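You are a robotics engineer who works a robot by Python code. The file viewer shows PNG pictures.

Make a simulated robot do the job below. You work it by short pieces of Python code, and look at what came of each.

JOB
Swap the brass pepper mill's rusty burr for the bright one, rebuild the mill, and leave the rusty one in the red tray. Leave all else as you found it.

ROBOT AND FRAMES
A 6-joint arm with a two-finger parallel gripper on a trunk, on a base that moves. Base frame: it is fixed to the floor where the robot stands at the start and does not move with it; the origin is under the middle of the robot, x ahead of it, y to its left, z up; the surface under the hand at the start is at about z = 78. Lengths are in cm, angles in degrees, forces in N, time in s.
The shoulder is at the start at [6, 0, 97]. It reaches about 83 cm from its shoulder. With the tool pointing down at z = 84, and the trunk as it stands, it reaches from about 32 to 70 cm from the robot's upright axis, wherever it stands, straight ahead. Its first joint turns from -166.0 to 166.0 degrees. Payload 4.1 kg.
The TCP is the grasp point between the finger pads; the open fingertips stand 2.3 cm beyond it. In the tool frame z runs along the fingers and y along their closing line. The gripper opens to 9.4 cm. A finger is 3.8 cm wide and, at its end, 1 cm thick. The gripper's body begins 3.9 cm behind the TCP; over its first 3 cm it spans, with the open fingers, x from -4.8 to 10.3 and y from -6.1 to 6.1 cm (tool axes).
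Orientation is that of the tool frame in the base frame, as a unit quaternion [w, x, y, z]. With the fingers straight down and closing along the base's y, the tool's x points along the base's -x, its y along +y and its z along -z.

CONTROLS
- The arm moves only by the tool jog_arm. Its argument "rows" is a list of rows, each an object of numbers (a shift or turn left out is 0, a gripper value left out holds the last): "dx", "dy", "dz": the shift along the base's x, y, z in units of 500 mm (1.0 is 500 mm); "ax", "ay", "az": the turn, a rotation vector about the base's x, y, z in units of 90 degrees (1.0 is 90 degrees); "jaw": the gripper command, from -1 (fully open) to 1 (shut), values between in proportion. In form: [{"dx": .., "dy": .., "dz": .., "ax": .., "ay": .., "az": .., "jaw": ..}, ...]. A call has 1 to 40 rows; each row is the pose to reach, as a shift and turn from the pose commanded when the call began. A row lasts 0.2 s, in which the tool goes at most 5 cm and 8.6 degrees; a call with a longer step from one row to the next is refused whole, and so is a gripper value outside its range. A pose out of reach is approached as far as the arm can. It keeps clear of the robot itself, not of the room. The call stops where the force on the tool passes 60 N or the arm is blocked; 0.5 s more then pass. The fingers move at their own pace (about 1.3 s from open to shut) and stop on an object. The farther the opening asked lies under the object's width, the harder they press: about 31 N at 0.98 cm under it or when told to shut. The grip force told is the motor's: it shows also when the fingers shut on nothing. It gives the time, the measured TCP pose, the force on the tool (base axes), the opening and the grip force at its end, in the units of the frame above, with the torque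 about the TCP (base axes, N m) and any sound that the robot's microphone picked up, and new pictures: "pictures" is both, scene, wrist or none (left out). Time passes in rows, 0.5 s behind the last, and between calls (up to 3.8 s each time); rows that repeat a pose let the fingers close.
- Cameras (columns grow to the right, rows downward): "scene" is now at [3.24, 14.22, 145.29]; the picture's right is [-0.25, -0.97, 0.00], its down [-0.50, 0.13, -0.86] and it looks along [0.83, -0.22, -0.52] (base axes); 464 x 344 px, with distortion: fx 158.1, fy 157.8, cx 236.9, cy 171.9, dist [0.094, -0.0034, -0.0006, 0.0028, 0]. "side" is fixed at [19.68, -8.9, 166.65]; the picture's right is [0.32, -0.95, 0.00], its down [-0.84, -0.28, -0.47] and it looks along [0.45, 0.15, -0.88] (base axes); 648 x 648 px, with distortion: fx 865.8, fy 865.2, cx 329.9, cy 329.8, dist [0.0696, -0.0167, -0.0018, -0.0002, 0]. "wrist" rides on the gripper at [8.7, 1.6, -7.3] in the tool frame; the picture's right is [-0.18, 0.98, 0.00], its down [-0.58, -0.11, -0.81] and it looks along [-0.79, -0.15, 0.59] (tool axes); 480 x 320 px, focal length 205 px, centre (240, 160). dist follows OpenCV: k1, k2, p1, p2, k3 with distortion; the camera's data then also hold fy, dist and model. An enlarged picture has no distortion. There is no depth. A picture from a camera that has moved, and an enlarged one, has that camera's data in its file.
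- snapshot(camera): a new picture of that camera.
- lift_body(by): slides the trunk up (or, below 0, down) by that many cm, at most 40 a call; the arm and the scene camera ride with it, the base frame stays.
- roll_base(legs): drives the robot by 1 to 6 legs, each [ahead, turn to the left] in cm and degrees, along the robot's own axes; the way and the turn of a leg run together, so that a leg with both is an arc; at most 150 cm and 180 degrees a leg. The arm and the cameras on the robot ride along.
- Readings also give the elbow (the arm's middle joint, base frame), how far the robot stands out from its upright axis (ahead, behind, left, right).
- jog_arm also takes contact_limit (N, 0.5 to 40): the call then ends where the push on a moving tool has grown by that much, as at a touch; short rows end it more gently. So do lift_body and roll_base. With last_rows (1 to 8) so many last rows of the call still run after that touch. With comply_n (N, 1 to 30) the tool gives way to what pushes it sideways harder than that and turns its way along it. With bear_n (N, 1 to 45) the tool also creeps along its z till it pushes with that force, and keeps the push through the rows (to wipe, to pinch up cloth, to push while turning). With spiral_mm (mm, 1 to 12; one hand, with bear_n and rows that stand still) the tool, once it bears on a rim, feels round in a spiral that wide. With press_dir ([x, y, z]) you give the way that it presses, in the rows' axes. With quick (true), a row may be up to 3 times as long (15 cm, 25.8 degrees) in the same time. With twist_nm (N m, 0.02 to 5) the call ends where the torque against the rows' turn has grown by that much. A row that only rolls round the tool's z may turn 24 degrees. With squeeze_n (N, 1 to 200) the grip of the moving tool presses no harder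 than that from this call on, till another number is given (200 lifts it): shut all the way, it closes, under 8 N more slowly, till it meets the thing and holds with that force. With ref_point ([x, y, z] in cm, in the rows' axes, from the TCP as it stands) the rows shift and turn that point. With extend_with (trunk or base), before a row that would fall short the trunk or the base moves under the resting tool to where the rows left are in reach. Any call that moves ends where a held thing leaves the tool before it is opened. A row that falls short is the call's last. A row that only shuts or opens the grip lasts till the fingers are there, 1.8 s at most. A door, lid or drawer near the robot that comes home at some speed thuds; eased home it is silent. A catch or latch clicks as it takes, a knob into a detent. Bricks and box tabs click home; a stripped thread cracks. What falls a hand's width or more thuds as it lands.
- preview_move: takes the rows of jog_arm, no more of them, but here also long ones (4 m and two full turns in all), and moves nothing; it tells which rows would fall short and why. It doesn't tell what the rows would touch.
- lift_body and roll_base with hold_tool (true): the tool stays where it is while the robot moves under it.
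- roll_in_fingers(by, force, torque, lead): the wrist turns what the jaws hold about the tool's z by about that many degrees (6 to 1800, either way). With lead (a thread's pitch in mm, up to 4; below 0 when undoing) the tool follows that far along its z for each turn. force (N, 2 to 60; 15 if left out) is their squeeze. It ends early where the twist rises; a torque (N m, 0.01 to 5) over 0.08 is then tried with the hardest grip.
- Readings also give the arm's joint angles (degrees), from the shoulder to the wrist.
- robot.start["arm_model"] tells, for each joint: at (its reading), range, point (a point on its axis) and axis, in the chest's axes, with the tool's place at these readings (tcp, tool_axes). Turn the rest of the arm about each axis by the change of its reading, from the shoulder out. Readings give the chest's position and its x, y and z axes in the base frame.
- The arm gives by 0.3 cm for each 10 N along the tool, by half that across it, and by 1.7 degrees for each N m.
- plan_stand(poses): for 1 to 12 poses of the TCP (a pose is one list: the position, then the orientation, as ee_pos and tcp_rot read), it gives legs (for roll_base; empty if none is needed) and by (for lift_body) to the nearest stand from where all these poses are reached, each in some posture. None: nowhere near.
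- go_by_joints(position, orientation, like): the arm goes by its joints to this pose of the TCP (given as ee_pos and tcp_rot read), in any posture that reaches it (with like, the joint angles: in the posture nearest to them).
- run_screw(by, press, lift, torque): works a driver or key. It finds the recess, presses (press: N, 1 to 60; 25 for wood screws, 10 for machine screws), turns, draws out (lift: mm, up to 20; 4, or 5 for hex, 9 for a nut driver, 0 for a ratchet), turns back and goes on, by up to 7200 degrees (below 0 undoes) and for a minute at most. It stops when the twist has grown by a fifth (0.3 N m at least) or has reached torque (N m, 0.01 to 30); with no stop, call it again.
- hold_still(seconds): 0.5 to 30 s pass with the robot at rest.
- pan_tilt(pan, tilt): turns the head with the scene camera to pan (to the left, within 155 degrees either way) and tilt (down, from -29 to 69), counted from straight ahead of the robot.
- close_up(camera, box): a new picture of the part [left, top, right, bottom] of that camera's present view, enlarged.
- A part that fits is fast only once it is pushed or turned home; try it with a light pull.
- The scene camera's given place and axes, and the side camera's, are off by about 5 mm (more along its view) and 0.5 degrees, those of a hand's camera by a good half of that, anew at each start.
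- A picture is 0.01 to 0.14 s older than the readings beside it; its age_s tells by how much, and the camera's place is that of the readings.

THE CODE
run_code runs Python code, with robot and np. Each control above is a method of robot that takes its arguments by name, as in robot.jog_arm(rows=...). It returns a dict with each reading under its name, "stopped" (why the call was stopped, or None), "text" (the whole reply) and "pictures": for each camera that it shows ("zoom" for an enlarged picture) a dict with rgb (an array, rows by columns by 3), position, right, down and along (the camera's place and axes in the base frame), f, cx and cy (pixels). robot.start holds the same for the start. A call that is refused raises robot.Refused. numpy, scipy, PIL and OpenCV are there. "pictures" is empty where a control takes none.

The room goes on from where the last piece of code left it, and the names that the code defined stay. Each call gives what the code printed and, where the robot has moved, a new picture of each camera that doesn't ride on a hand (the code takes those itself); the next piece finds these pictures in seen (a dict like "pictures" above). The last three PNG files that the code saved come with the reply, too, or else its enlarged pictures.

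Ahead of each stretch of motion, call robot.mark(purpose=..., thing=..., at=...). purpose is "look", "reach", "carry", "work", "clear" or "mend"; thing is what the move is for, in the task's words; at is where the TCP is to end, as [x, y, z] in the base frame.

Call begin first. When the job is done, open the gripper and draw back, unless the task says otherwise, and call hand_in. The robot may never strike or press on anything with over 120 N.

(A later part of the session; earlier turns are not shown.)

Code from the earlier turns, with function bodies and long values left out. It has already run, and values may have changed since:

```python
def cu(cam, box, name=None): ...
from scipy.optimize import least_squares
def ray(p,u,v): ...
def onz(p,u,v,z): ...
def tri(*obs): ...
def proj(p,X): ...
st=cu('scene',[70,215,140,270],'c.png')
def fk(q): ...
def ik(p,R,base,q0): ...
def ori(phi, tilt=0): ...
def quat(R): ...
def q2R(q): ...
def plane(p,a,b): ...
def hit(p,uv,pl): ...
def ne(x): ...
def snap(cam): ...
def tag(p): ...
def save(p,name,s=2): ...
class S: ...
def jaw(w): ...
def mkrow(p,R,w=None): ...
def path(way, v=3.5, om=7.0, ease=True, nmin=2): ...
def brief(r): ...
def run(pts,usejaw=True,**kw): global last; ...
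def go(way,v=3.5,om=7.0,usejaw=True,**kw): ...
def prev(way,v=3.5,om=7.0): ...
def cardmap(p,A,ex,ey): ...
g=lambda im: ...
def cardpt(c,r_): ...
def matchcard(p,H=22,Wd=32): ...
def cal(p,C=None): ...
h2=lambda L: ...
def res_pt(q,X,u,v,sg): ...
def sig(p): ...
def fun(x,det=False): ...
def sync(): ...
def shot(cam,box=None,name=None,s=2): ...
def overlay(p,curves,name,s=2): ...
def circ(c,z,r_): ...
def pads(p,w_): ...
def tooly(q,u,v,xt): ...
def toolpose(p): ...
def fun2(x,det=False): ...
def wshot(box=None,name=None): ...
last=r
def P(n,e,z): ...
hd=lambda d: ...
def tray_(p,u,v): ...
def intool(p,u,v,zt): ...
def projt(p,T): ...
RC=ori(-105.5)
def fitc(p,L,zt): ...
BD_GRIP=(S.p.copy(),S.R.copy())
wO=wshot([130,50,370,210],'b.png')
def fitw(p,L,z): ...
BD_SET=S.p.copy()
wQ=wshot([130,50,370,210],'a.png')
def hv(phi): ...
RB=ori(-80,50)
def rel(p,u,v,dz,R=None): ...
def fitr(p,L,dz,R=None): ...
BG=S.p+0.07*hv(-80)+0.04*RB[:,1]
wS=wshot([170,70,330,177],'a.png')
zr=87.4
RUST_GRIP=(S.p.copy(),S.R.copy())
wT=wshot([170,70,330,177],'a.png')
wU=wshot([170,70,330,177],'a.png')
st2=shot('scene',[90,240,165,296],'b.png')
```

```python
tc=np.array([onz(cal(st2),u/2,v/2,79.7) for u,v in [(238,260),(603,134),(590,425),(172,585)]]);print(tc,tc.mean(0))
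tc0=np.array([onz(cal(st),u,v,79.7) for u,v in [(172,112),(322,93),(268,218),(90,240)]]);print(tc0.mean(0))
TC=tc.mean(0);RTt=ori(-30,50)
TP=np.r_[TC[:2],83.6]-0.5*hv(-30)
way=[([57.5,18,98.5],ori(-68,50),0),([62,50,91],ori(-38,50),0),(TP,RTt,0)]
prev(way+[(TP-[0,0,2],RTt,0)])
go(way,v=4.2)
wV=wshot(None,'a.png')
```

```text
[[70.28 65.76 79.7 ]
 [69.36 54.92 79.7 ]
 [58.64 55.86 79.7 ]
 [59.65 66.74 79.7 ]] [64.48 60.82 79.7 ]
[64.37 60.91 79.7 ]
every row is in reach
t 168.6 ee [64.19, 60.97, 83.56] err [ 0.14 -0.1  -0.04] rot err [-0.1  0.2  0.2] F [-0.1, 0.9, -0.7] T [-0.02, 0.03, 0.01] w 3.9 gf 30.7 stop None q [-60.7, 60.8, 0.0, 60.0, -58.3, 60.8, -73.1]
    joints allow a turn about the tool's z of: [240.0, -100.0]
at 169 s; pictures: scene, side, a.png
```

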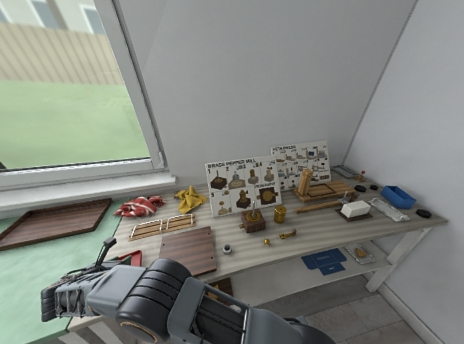

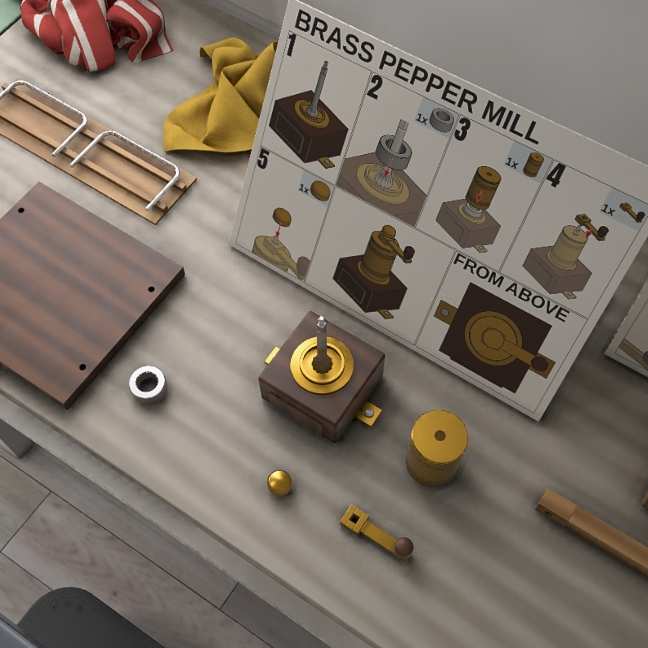

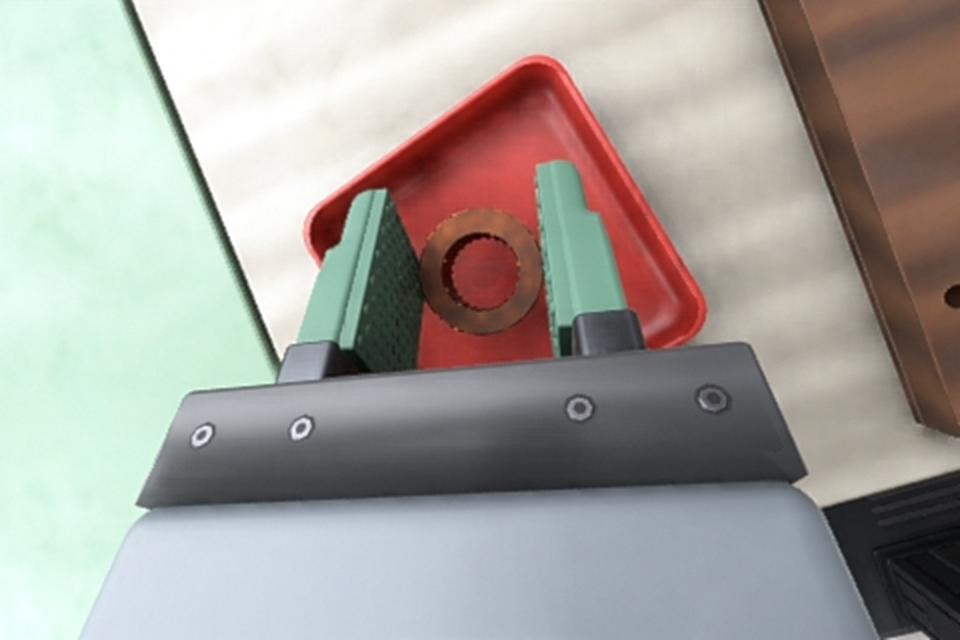

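```python
r=go([(TP-[0,0,2.3],RTt,0)],v=0.3,contact_limit=3)
print(r['stopped'])
zt_=last['ee_pos'][2];S.p=np.r_[TP[:2],zt_];S.R=RTt
wW=wshot([170,70,330,177],'a.png');print(wW['ee'])
if r['stopped'] and zt_<82.4:
    robot.mark(purpose='clear',thing="rusty burr",at=list(map(float,TP+[0,0,3])))
    run([(S.p.copy(),RTt,5.1)]*3)
    wX=wshot(None,'b.png')
    RN=ori(-60,50);NP=np.array([50.39,22.6,84.6])-0.52*hv(-60)
    way=[(np.r_[TP[:2],86],RTt,5.2),([56,40,89],ori(-46,50),5.2),(NP+[0.3,1,1.6],RN,5.2),(NP,RN,5.2)]
    prev(way+[(NP-[0,0,3],RN,5)])
    robot.mark(purpose='reach',thing="bright burr",at=list(map(float,NP-[0,0,2.95])))
    go(way,v=4.2)
    wY=wshot([170,70,330,177],'c.png');print(wY['ee'])
```

```text
t 170.9 ee [64.05, 61.06, 82.0] err [0. 0. 0.] rot err [0. 0. 0.] F [0.1, 0.2, -0.1] T [0.01, -0.02, 0.01] w 3.9 gf 30.2 stop stopped in row 9: the force on the tool changed by as much as was asked; the commanded pose now lies on the row's line, as far along as the tool got q [-60.8, 62.4, 0.0, 59.8, -59.0, 60.2, -71.6]
    joints allow a turn about the tool's z of: [240.0, -100.0]
    stopped in row 9: the force on the tool changed by as much as was asked; the commanded pose now lies on the row's line, as far along as the tool got
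stopped in row 9: the force on the tool changed by as much as was asked; the commanded pose now lies on the row's line, as far along as the tool got
[64.07 60.96 81.9 ]
t 172.0 ee [64.05, 61.08, 81.98] err [ 0.    0.01 -0.02] rot err [-0.1  0.2  0.1] F [0.2, -0.3, -0.1] T [0.0, -0.03, 0.02] w 5.11 gf 0.1 stop None q [-60.8, 62.5, 0.0, 59.7, -58.9, 60.2, -71.6]
    mean force: [0.0, -0.26, 0.31]
    joints allow a turn about the tool's z of: [240.0, -100.0]
every row is in reach
t 175.3 ee [50.18, 22.9, 84.55] err [ 0.05 -0.15 -0.05] rot err [ 0. -0.  0.] F [-0.3, -0.5, 0.7] T [-0.01, -0.02, 0.01] w 5.19 gf 0.1 stop None q [-31.7, 22.9, 0.0, 130.2, -79.5, 49.2, -35.5]
    joints allow a turn about the tool's z of: [200.0, -130.0]
[50.07 22.85 84.61]
at 175 s; pictures: scene, side, a.png, b.png, c.png
```

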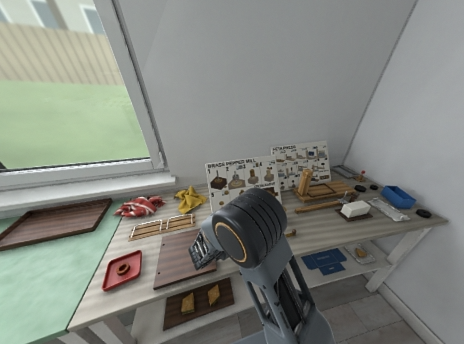

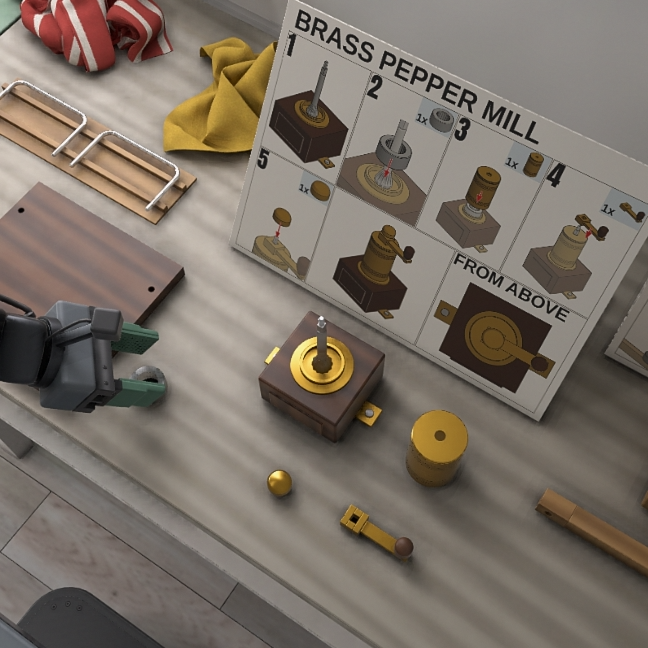

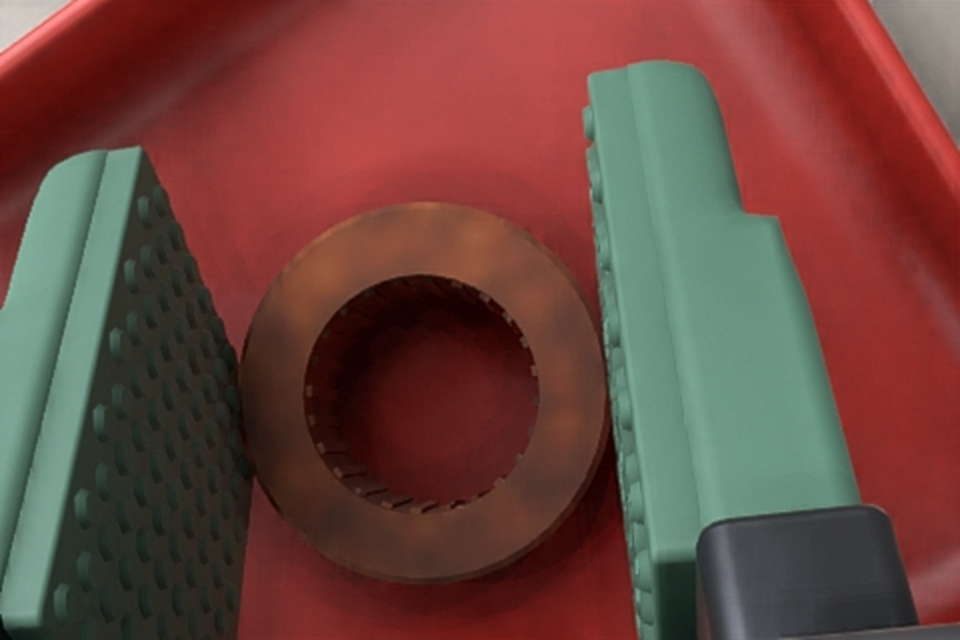

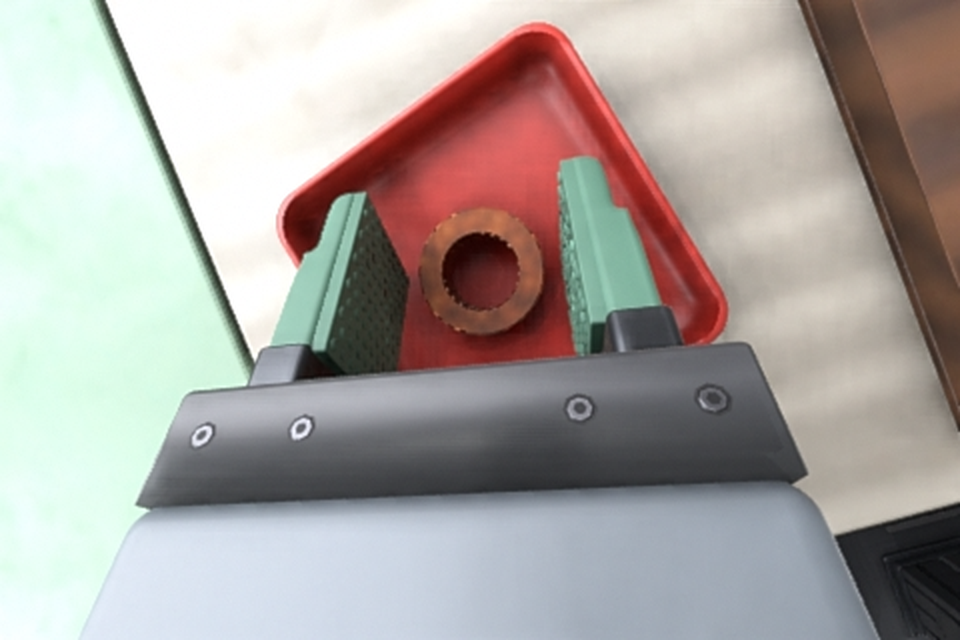

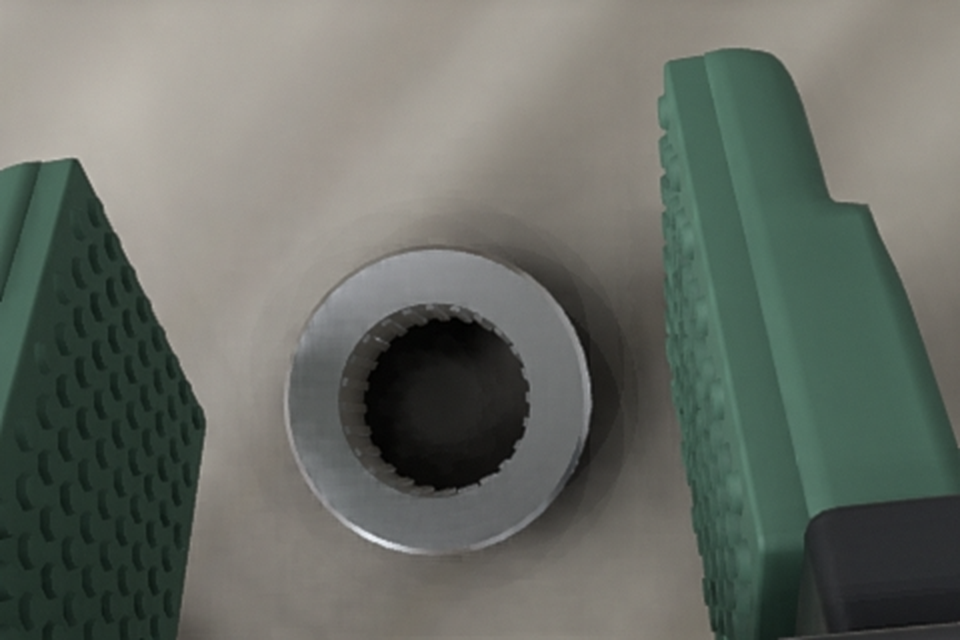

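```python
Lr=h2([(241,385),(262,300),(330,228),(425,202),(520,228),(585,300),(607,395),(582,488),(510,558),(420,584),(330,560),(265,490)])
ref_r=fitr(wW,Lr,-1.8,RTt);print('rusty ref',ref_r)
cb=fitr(wY,h2([(285,400),(303,325),(360,266),(438,245),(515,266),(572,325),(592,400),(570,478),(512,535),(436,556),(360,535),(305,478)]),79.85-84.58);print(cb)
d=cb[0][:2]-ref_r[0][:2]
NG=S.p+d[0]*hv(-60)+d[1]*RN[:,1];NG[2]=81.65
go([(NG+[0,0,1.5],RN,5.1),(NG,RN,5.0)],v=1.0,contact_limit=5)
if not last['stopped']:
    run([(S.p.copy(),RN,0.0)]*2)
wZ=wshot([170,70,330,177],'a.png');print(wZ['ee'])
```

```text
rusty ref (array([0.54, 0.  , 1.95]), np.float64(0.04))
(array([ 0.59, -0.21,  1.98]), np.float64(0.01))
t 177.5 ee [50.43, 23.01, 81.59] err [ 0.09 -0.1  -0.06] rot err [0.1 0.1 0. ] F [0.8, -0.1, -0.6] T [-0.02, 0.01, 0.01] w 5.02 gf 0.1 stop None q [-31.7, 28.3, 0.0, 129.3, -83.4, 48.6, -29.6]
    joints allow a turn about the tool's z of: [200.0, -140.0]
t 178.9 ee [50.44, 23.03, 81.58] err [ 0.1  -0.08 -0.07] rot err [-0.   0.1 -0. ] F [0.2, -0.4, 1.0] T [0.0, 0.06, 0.0] w 3.92 gf 30.4 stop None q [-31.8, 28.4, 0.0, 129.3, -83.4, 48.7, -29.6]
    mean force: [0.16, 0.05, 0.19]
    joints allow a turn about the tool's z of: [200.0, -140.0]
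[50.26 22.99 81.69]
at 179 s; pictures: scene, side, a.png
```

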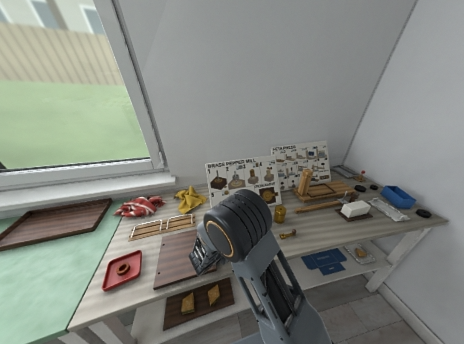

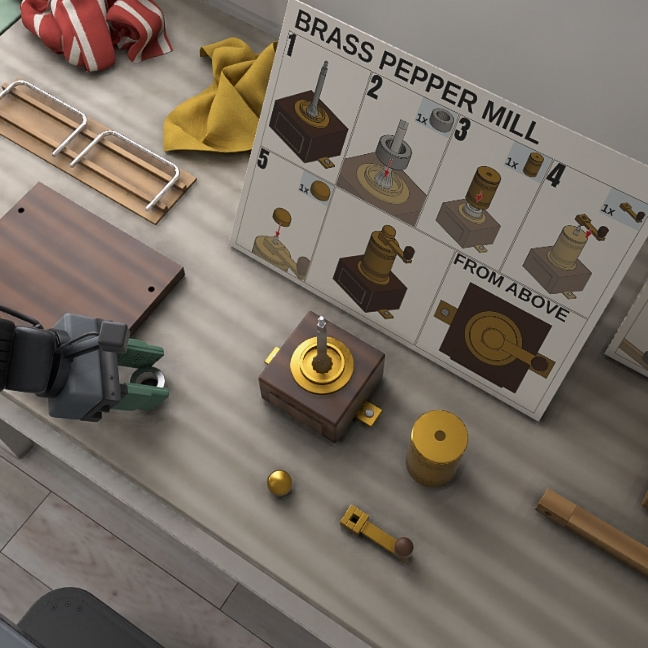

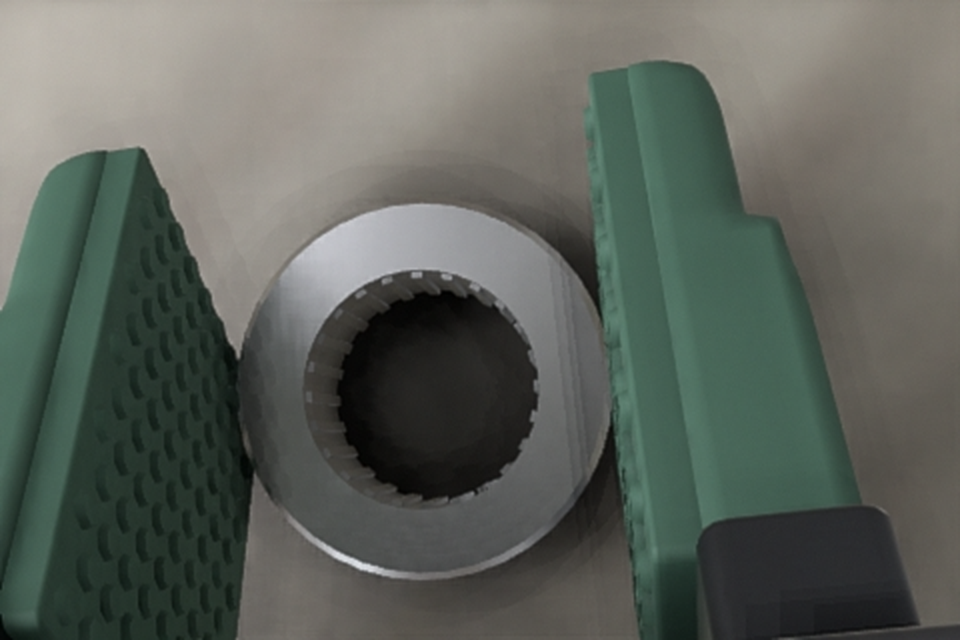

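```python
robot.mark(purpose='carry',thing="bright burr",at=list(map(float,RUST_GRIP[0])))
top=RUST_GRIP[0]+[0,0,11.8]
go([([50.5,22.6,86.5],RN,0),([53.8,13.5,97.6],ori(-71,50),0),(top,RB,0)],v=3.5)
wa=wshot([170,70,330,177],'a.png');print(wa['ee'])
wa2=wshot([200,100,280,170],'b.png')
za=shot('side',[268,250,376,358],'c.png')
```

```text
t 181.6 ee [56.96, 4.8, 99.06] err [ 0.1  -0.1  -0.12] rot err [-0.1 -0.1  0.2] F [0.2, 0.5, -1.2] T [-0.01, -0.01, -0.01] w 3.92 gf 30.4 stop None q [-6.1, 19.1, 0.0, 103.2, -60.5, 56.4, -73.6]
    joints allow a turn about the tool's z of: [240.0, -90.0]
[56.86  4.77 99.16]
at 182 s; pictures: scene, side, a.png, b.png, c.png
```

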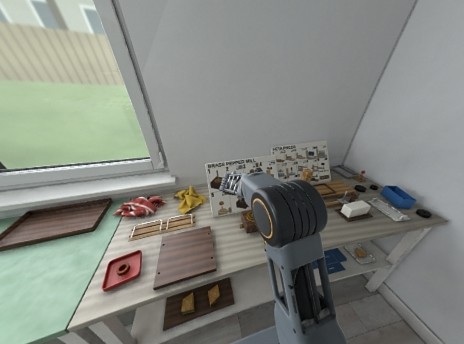

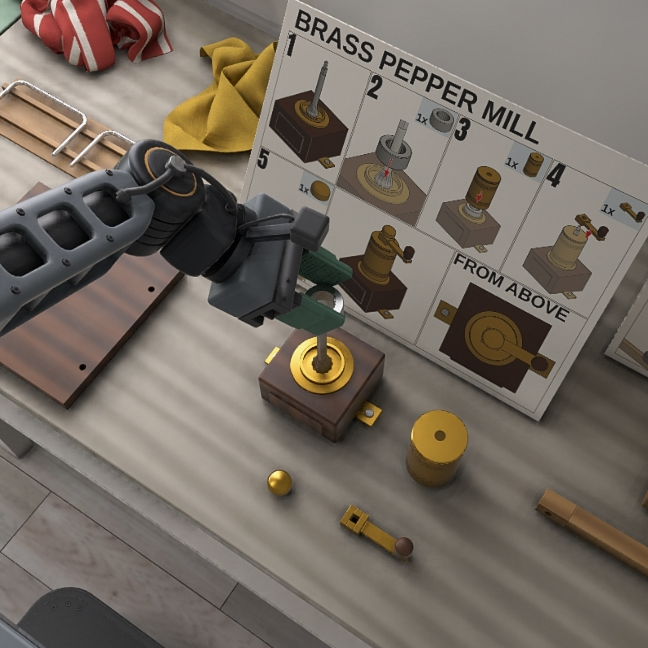

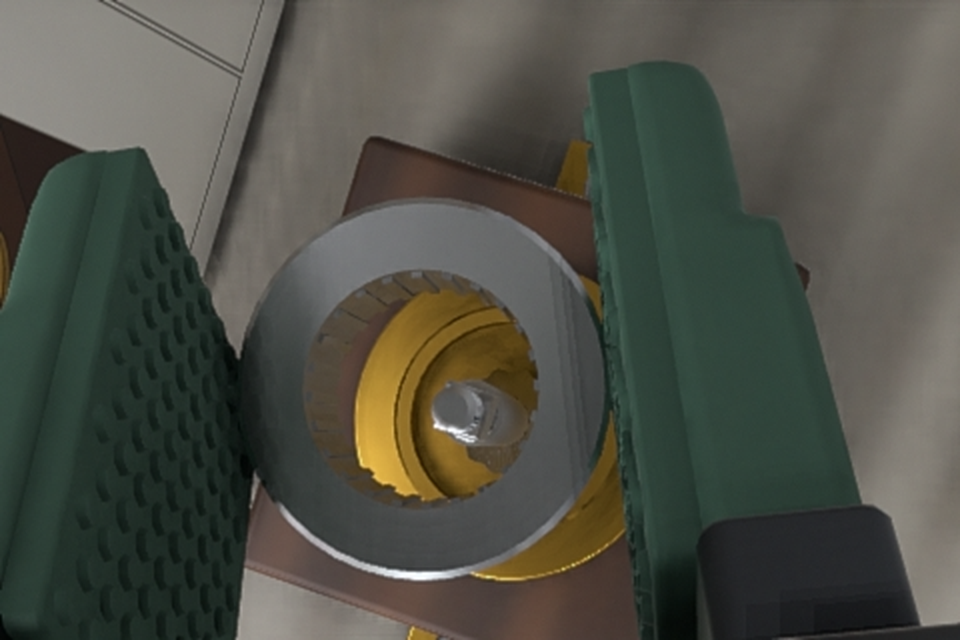

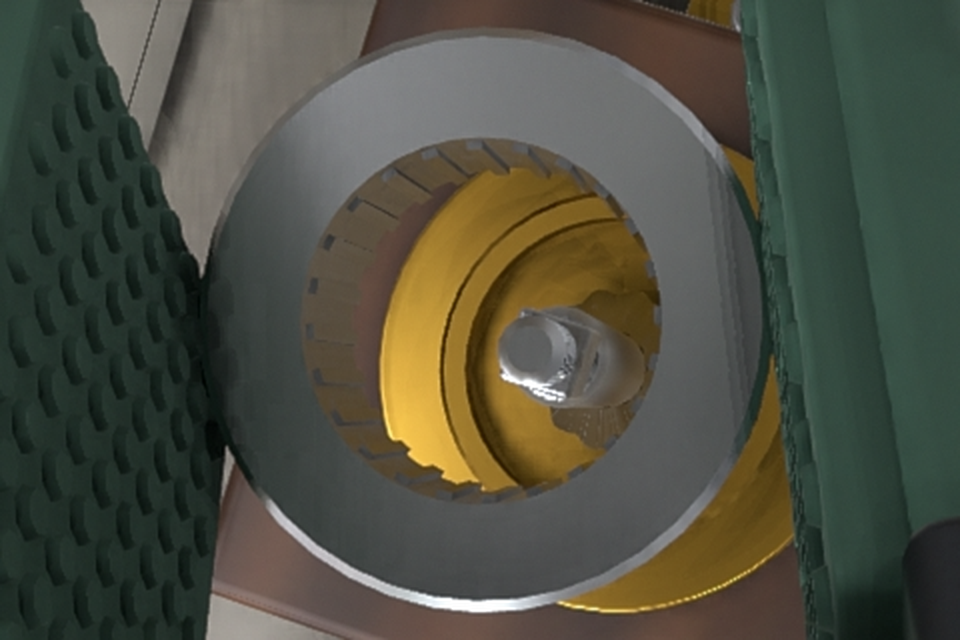

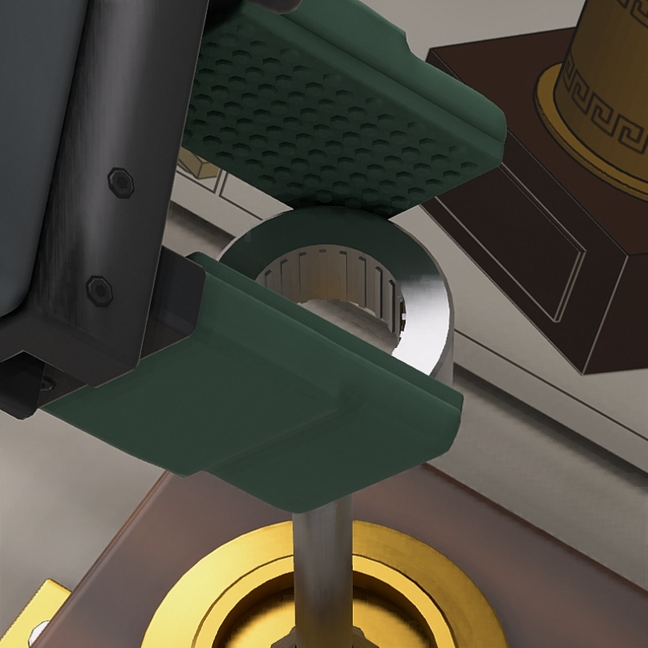

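```python
SG=RUST_GRIP[0]-0.07*hv(-80)
go([(SG+[0,0,9],RB,0),(SG+[0,0,1.2],RB,0)],v=1.0,contact_limit=5)
wb=wshot([170,70,330,177],'a.png');print(wb['ee'])
zb2=shot('side',[268,300,376,408],'c.png')
```

```text
t 186.3 ee [56.95, 4.87, 88.34] err [ 0.11 -0.1  -0.24] rot err [-0.  -0.2  0.4] F [0.2, -0.4, -1.0] T [-0.02, 0.02, 0.0] w 3.92 gf 30.5 stop None q [-6.2, 29.8, 0.0, 107.9, -71.1, 50.1, -56.0]
    joints allow a turn about the tool's z of: [230.0, -110.0]
[56.91  4.85 88.53]
at 186 s; pictures: scene, side, a.png, c.png
```

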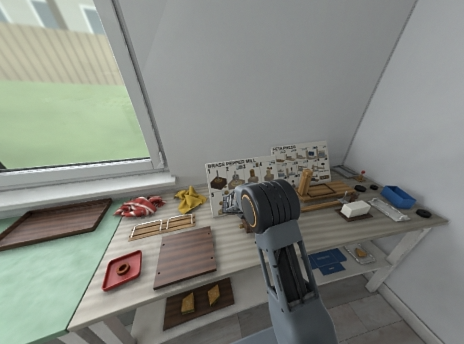

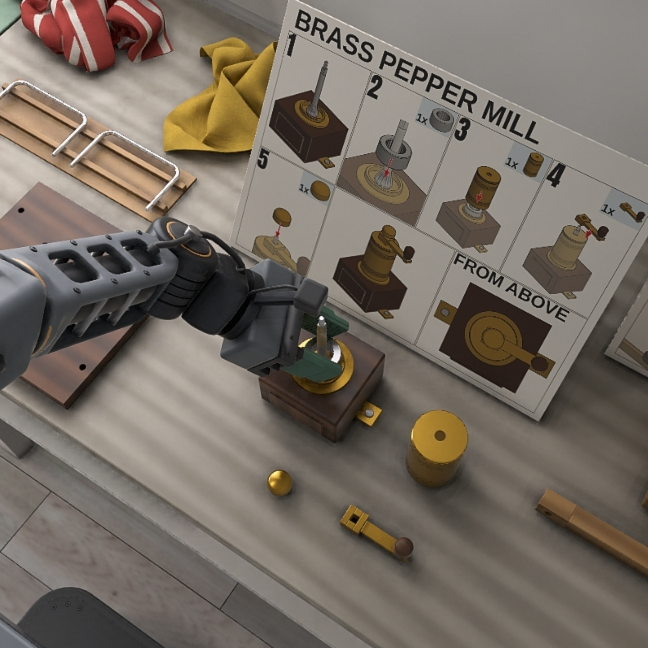

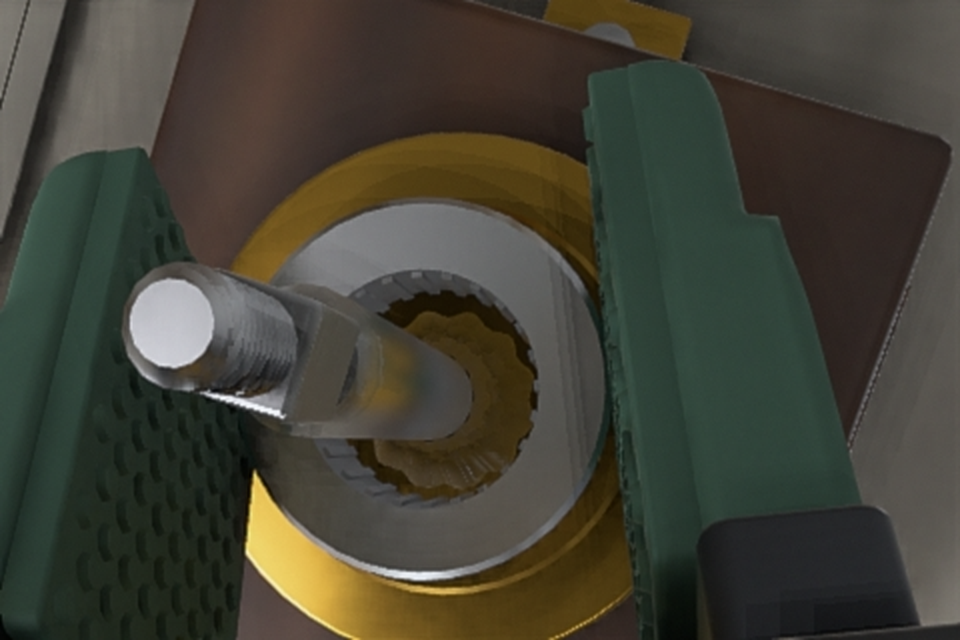

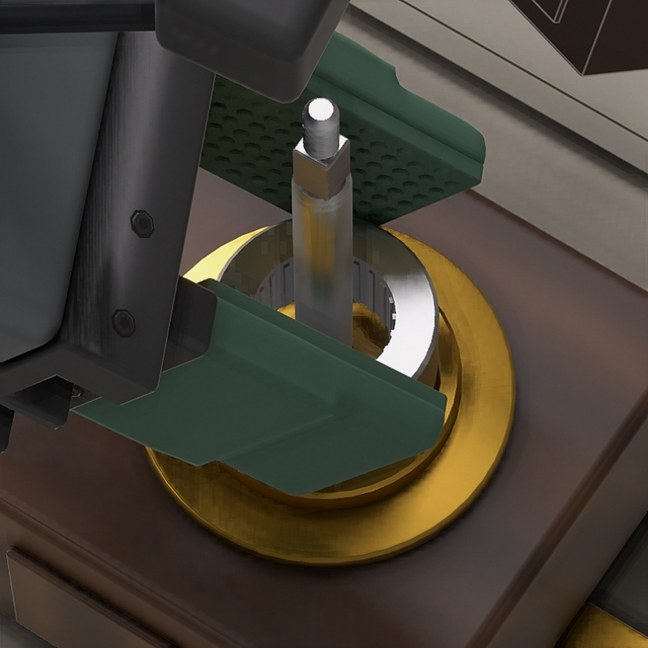

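```python
from scipy.ndimage import map_coordinates, gaussian_filter
def edgefit(p,c0,r0,dz,R,angs=None,win=0.15,fixr=False):
    y=R[:,1];h=np.cross([0,0,1],y);im=gaussian_filter(p['rgb'].astype(float),(0.7,0.7,0))
    angs=np.radians(np.arange(0,360,4) if angs is None else angs);rs=np.linspace(-win,win,41)
    pts=[];wt=[]
    for a in angs:
        hh=c0[0]+(r0+rs)*np.cos(a);yy=c0[1]+(r0+rs)*np.sin(a)
        X=hh[:,None]*h+yy[:,None]*y+np.array([0,0,dz]);uv=projt(p,X@R)
        if uv.min()<2 or uv[:,0].max()>im.shape[1]-2 or uv[:,1].max()>im.shape[0]-2: continue
        pr=np.stack([map_coordinates(im[...,k],[uv[:,1]-.5,uv[:,0]-.5],order=3,prefilter=False) for k in range(3)],1)
        g_=np.linalg.norm(np.gradient(pr,axis=0),axis=1);k=g_.argmax()
        if 1<k<39: pts.append((hh[k],yy[k]));wt.append(g_[k])
    X=np.array(pts)
    s=least_squares(lambda c:np.linalg.norm(X-c[:2],axis=1)-(r0 if fixr else c[2]),np.r_[c0,r0],loss='cauchy',f_scale=0.015)
    return s.x.round(3),int((np.abs(s.fun)<0.03).sum()),len(X)
np.set_printoptions(precision=3,suppress=True)
fa=np.r_[np.arange(-50,30,3),np.arange(130,160,3),np.arange(205,250,3)]
print('ref flange',edgefit(wT,(0.53,0.03),3.36,-3.6,RB,fa),'ref burr',edgefit(wT,(0.54,0),1.96,-1.8,RB),edgefit(wU,(0.54,0),1.22,-1.8,RB))
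for dz in (-4.6,-4.7,-4.8): print('flange',dz,edgefit(wb,(0.55,0.03),3.36,dz,RB,fa))
print('burr',edgefit(wb,(0.58,0),1.96,-1.8,RB),edgefit(wa,(0.58,0),1.22,-1.8,RB))
print('tip ref',rel(wT,73/2,308/2,6.75,RB),'tip',[rel(wb,172/2,322/2,dz,RB) for dz in (5.55,5.65,5.75)])
```

```text
ref flange (array([0.539, 0.007, 3.366]), 34, 42) ref burr (array([ 0.568, -0.039,  2.027]), 40, 81) (array([ 0.536, -0.018,  1.217]), 49, 83)
flange -4.6 (array([ 0.569, -0.01 ,  3.324]), 39, 41)
flange -4.7 (array([ 0.574, -0.024,  3.344]), 40, 44)
flange -4.8 (array([ 0.579, -0.038,  3.365]), 41, 44)
burr (array([0.546, 0.017, 1.948]), 41, 85) (array([0.587, 0.004, 1.236]), 65, 87)
tip ref [ 0.502 -0.014] tip [array([ 0.578, -0.066]), array([ 0.564, -0.032]), array([0.549, 0.002])]
at 186 s; pictures: none, as the robot has not moved
```

```python
SG=SG-0.035*RB[:,1]
r=go([(SG+[0,0,-0.5],RB,0)],v=0.2,contact_limit=7)
wc=wshot([170,70,330,177],'a.png');print(wc['ee'])
zc=shot('side',[268,300,376,408],'c.png')
for dz in (-3.5,-3.6,-3.7): print('flange',dz,edgefit(wc,(0.55,0.0),3.36,dz,RB,fa))
print(edgefit(wc,(0.58,0),1.22,-1.8,RB))
```

```text
t 188.9 ee [56.97, 4.87, 87.36] err [0. 0. 0.] rot err [0. 0. 0.] F [0.4, 0.9, -0.1] T [-0.04, 0.0, 0.02] w 3.92 gf 30.1 stop stopped in row 10: the force on the tool changed by as much as was asked; the commanded pose now lies on the row's line, as far along as the tool got q [-6.2, 31.2, 0.0, 107.9, -72.2, 49.7, -54.3]
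    joints allow a turn about the tool's z of: [220.0, -110.0]
    stopped in row 10: the force on the tool changed by as much as was asked; the commanded pose now lies on the row's line, as far along as the tool got
[56.89   4.882 87.471]
flange -3.5 (array([0.542, 0.049, 3.335]), 33, 41)
flange -3.6 (array([0.547, 0.039, 3.359]), 34, 42)
flange -3.7 (array([0.553, 0.027, 3.382]), 34, 41)
(array([0.587, 0.013, 1.232]), 50, 84)
at 189 s; pictures: scene, side, a.png, c.png
```

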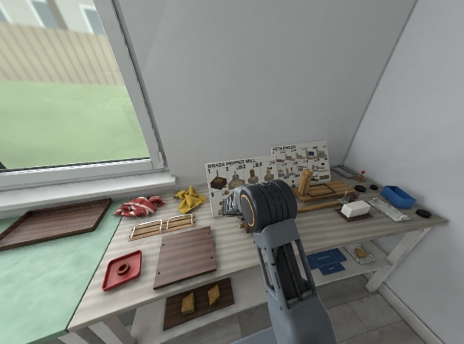

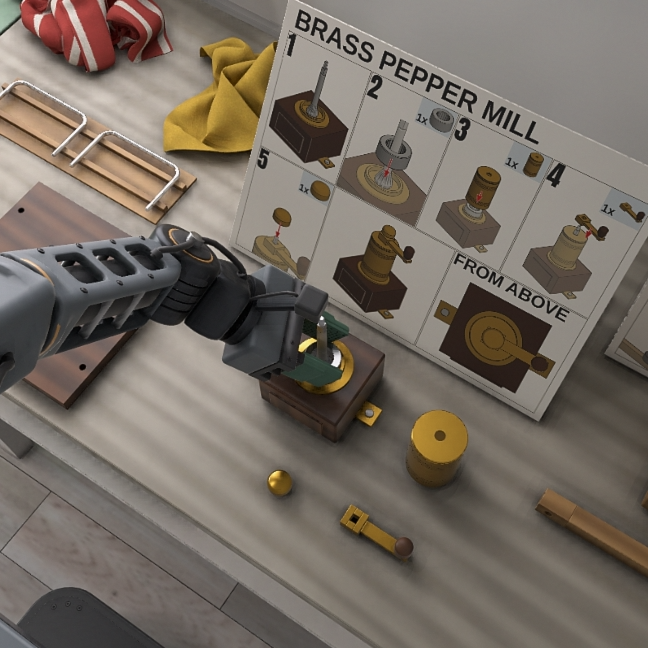

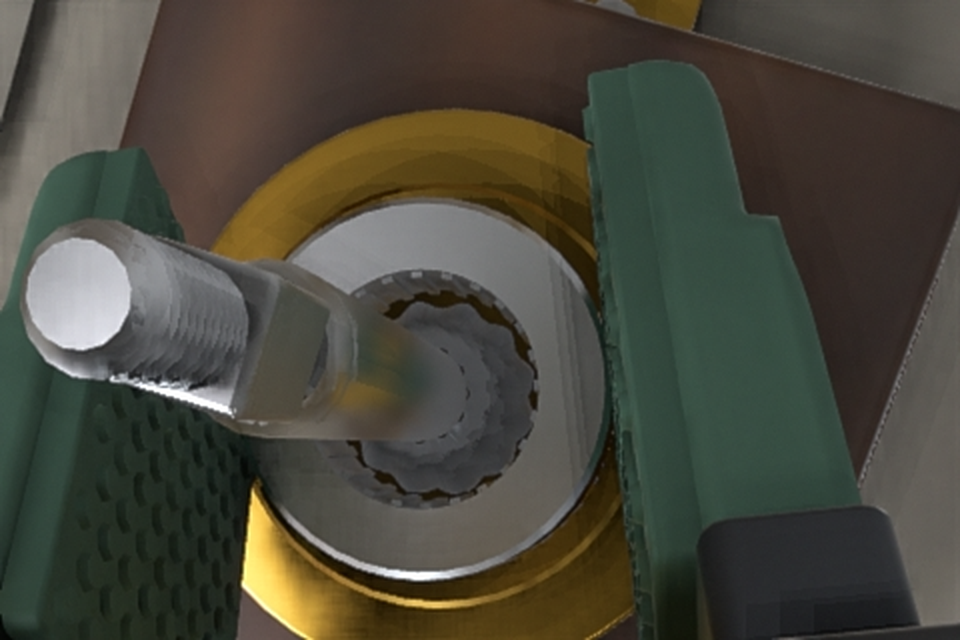

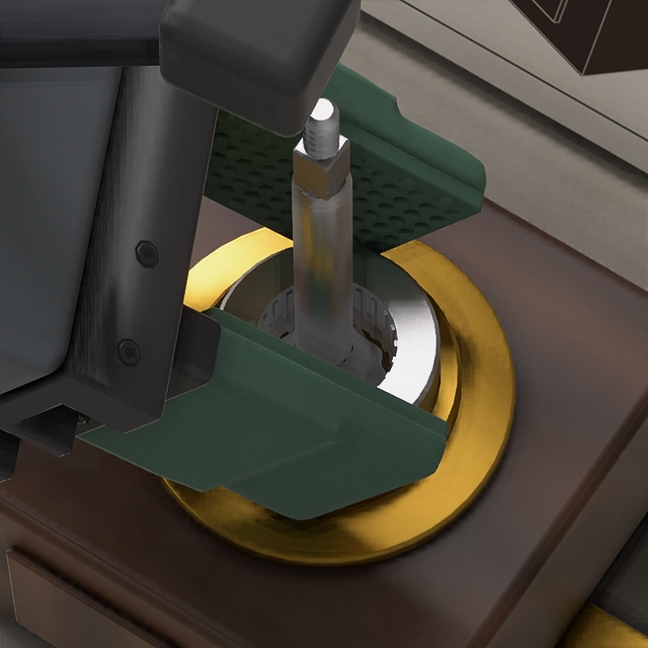

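```python
S.p=np.r_[SG[:2],87.4];S.R=RB
robot.mark(purpose='clear',thing="bright burr",at=[float(SG[0]),float(SG[1]),98.0])
run([(S.p.copy(),RB,5.1)]*3)
wd=wshot([170,70,330,177],'a.png')
go([(np.r_[SG[:2],97.6],RB,5.3)],v=3.2)
zd=shot('side',[268,300,376,408],'c.png')
robot.mark(purpose='reach',thing="pepper mill's brass body",at=list(map(float,BD_SET)))
go([(P(53.3,10,97.8),ori(-96,20),6.4),(P(53,4,91.5),RC,6.8),(BD_SET+[0,0,3.6],RC,6.8)],v=3.5)
we=wshot([130,50,370,210],'b.png');print(we['ee'])
```

```text
t 189.8 ee [56.97, 4.87, 87.36] err [ 0.09 -0.1  -0.04] rot err [-0.1 -0.1  0.3] F [0.2, -0.6, -0.5] T [0.01, -0.01, -0.02] w 5.1 gf 0.0 stop None q [-6.2, 31.2, 0.0, 107.9, -72.2, 49.7, -54.3]
    mean force: [0.16, -0.4, -0.05]
    joints allow a turn about the tool's z of: [220.0, -110.0]
t 191.9 ee [57.08, 4.94, 97.48] err [ 0.2  -0.03 -0.12] rot err [-0.1 -0.2 -0.1] F [-0.5, -0.1, 0.6] T [-0.02, 0.0, 0.02] w 5.3 gf 0.2 stop None q [-6.3, 20.5, 0.0, 104.0, -61.6, 55.7, -70.9]
    joints allow a turn about the tool's z of: [240.0, -100.0]
t 195.0 ee [52.36, -9.75, 89.14] err [ 0.06 -0.26  0.02] rot err [ 0.2 -0.3  0.2] F [-0.4, -0.6, 0.1] T [-0.02, -0.01, -0.02] w 6.72 gf 0.2 stop None q [25.1, 38.6, 0.0, 78.9, 0.3, 62.5, -114.6]
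    joints allow a turn about the tool's z of: [280.0, -50.0]
[52.275 -9.572 89.16 ]
at 195 s; pictures: scene, side, a.png, c.png, b.png
```

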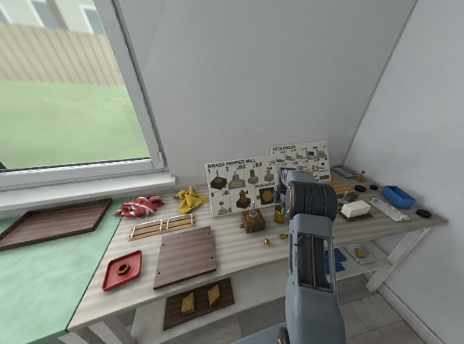

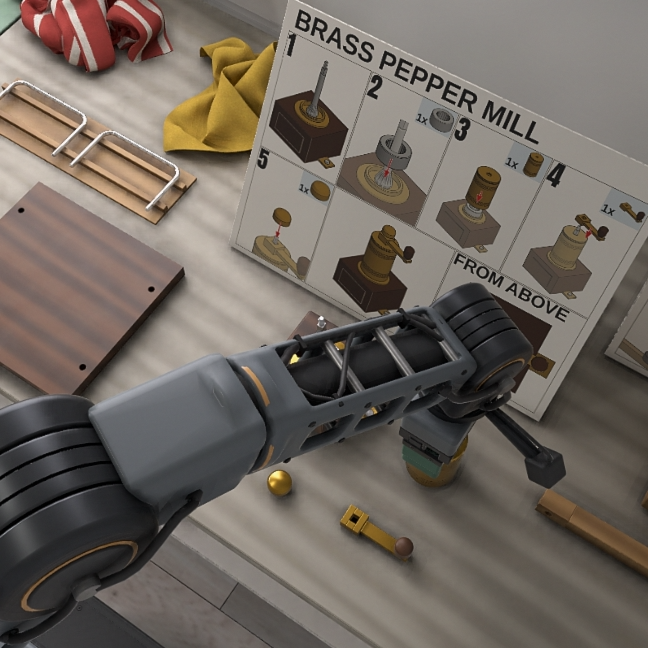

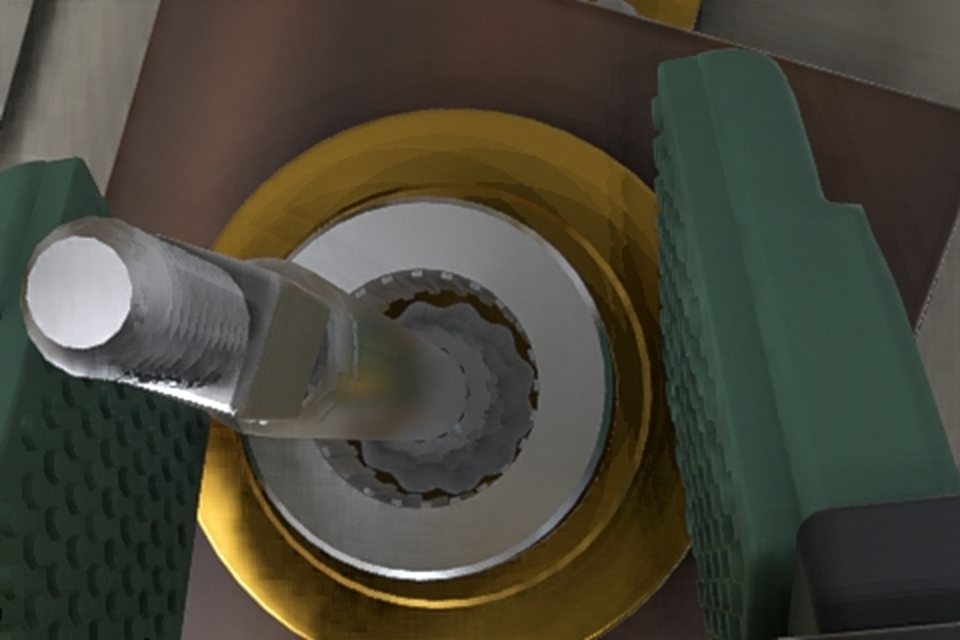

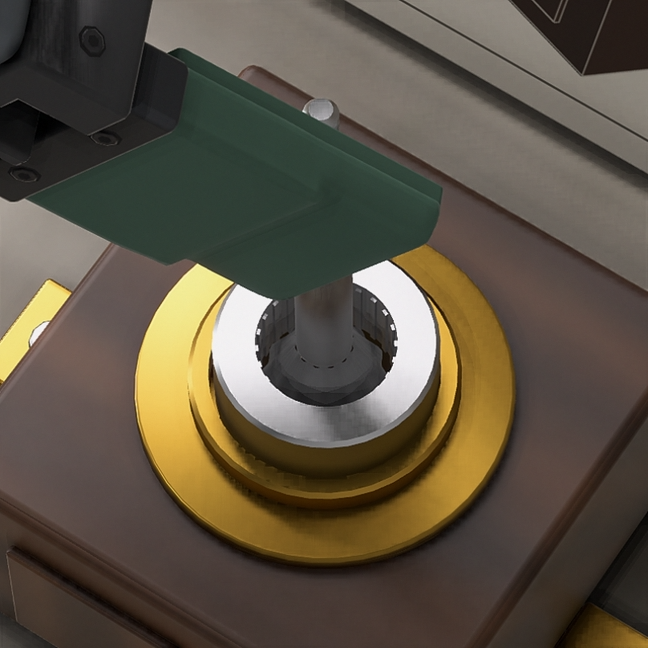

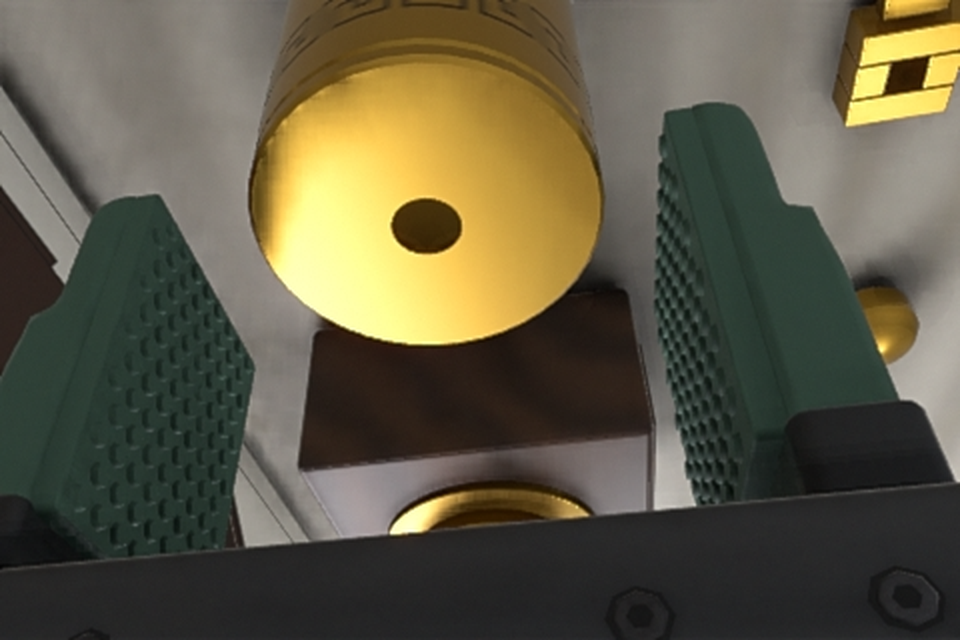

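```python
a0=intool(wQ,425/2,402/2,-0.5);a1=intool(we,426.5/2,225.5/2,3.1);print(a0,a1)
d=np.clip(a1-a0,-.15,.15);d[2]=0
tg=BD_SET+RC@d*0.7
go([(tg+[0,0,1.8],RC,6.7),(tg,RC,6.5)],v=1.5)
run([(tg,RC,0.0)]*2)
wf=wshot([130,50,370,210],'a.png');print(wf['ee'])
def holefit(p,c0,r0,zt):
    return edgefit(p,c0,r0,-zt,ori(0),win=0.12)
print(holefit(wO,(a0[0],a0[1]),0.55,-0.5),holefit(wf,(a0[0],a0[1]),0.55,-0.5))
```

```text
[ 0.118  0.035 -0.5  ] [ 0.038 -0.016  3.1  ]
t 196.6 ee [52.35, -9.55, 85.43] err [ 0.   -0.1  -0.09] rot err [ 0.2 -0.1  0.2] F [0.7, 0.4, -0.7] T [0.02, 0.01, 0.01] w 6.53 gf 0.1 stop None q [25.0, 41.5, 0.0, 80.7, 0.3, 57.9, -114.6]
    joints allow a turn about the tool's z of: [280.0, -50.0]
t 197.8 ee [52.35, -9.55, 85.42] err [ 0.  -0.1 -0.1] rot err [ 0.2 -0.1  0.2] F [0.2, 0.6, 0.0] T [0.02, 0.0, 0.01] w 5.59 gf 31.0 stop None q [25.0, 41.5, 0.0, 80.6, 0.3, 58.0, -114.5]
    mean force: [0.19, -0.3, -0.19]
    joints allow a turn about the tool's z of: [280.0, -50.0]
[52.374 -9.611 85.522]
(array([0.092, 0.026, 0.544]), 90, 90) (array([0.021, 0.012, 0.549]), 90, 90)
at 198 s; pictures: scene, side, a.png
```

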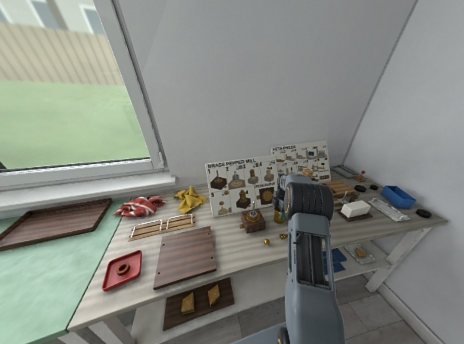

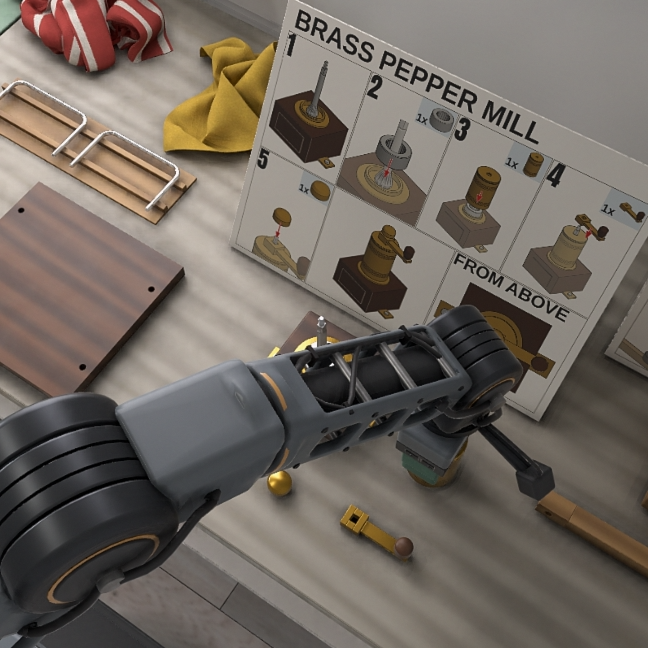

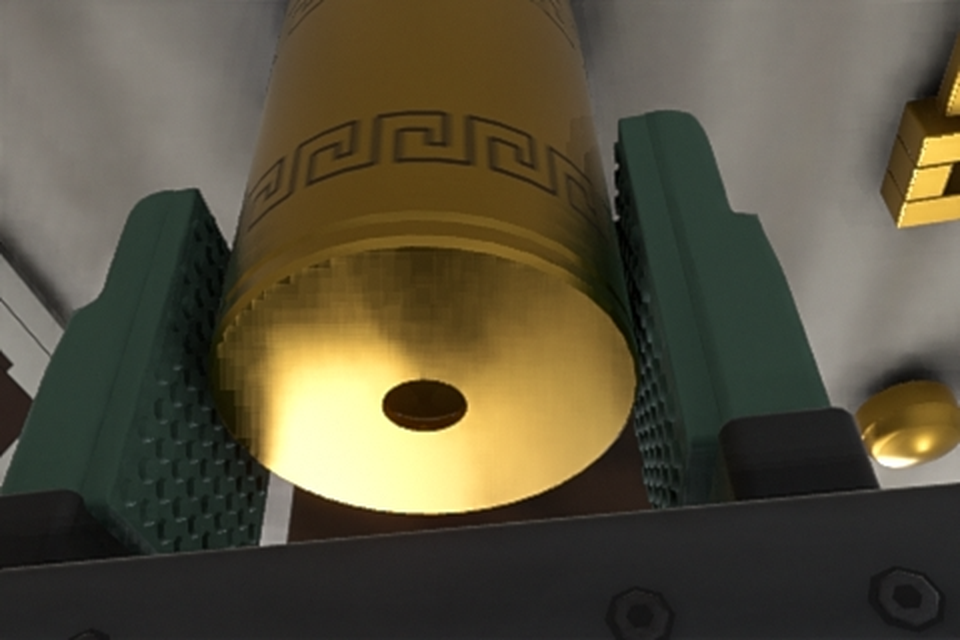

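```python
BI=BD_GRIP[0]+RC@np.array([0.04,-0.06,0])
robot.mark(purpose='carry',thing="pepper mill's brass body",at=list(map(float,BI)))
go([(P(53,4.2,91),RC,0),(P(53.4,9,101.8),RC,0),(np.r_[BI[:2],103.1],RC,0)],v=3.2)
sg=shot('scene',[225,180,285,235],'b.png')
r=go([(np.r_[BI[:2],93.1],RC,0)],v=1.0,contact_limit=4)
wg=wshot([200,110,290,170],'a.png');print(wg['ee'])
```

```text
t 200.4 ee [57.0, 4.4, 103.01] err [ 0.03 -0.   -0.09] rot err [0.1 0.1 0.1] F [0.2, 0.5, -2.5] T [-0.01, 0.01, 0.01] w 5.59 gf 31.4 stop None q [9.2, 25.4, 0.0, 75.8, 0.1, 78.9, -98.6]
    joints allow a turn about the tool's z of: [270.0, -70.0]
t 204.9 ee [57.16, 4.37, 93.17] err [ 0.19 -0.03  0.07] rot err [ 0.2 -0.   0.1] F [0.4, -0.2, -2.1] T [-0.01, 0.03, 0.01] w 5.59 gf 30.9 stop None q [9.2, 29.8, 0.0, 86.2, 0.2, 64.0, -98.6]
    joints allow a turn about the tool's z of: [270.0, -70.0]
[57.069  4.381 93.159]
at 205 s; pictures: scene, side, b.png, a.png
```

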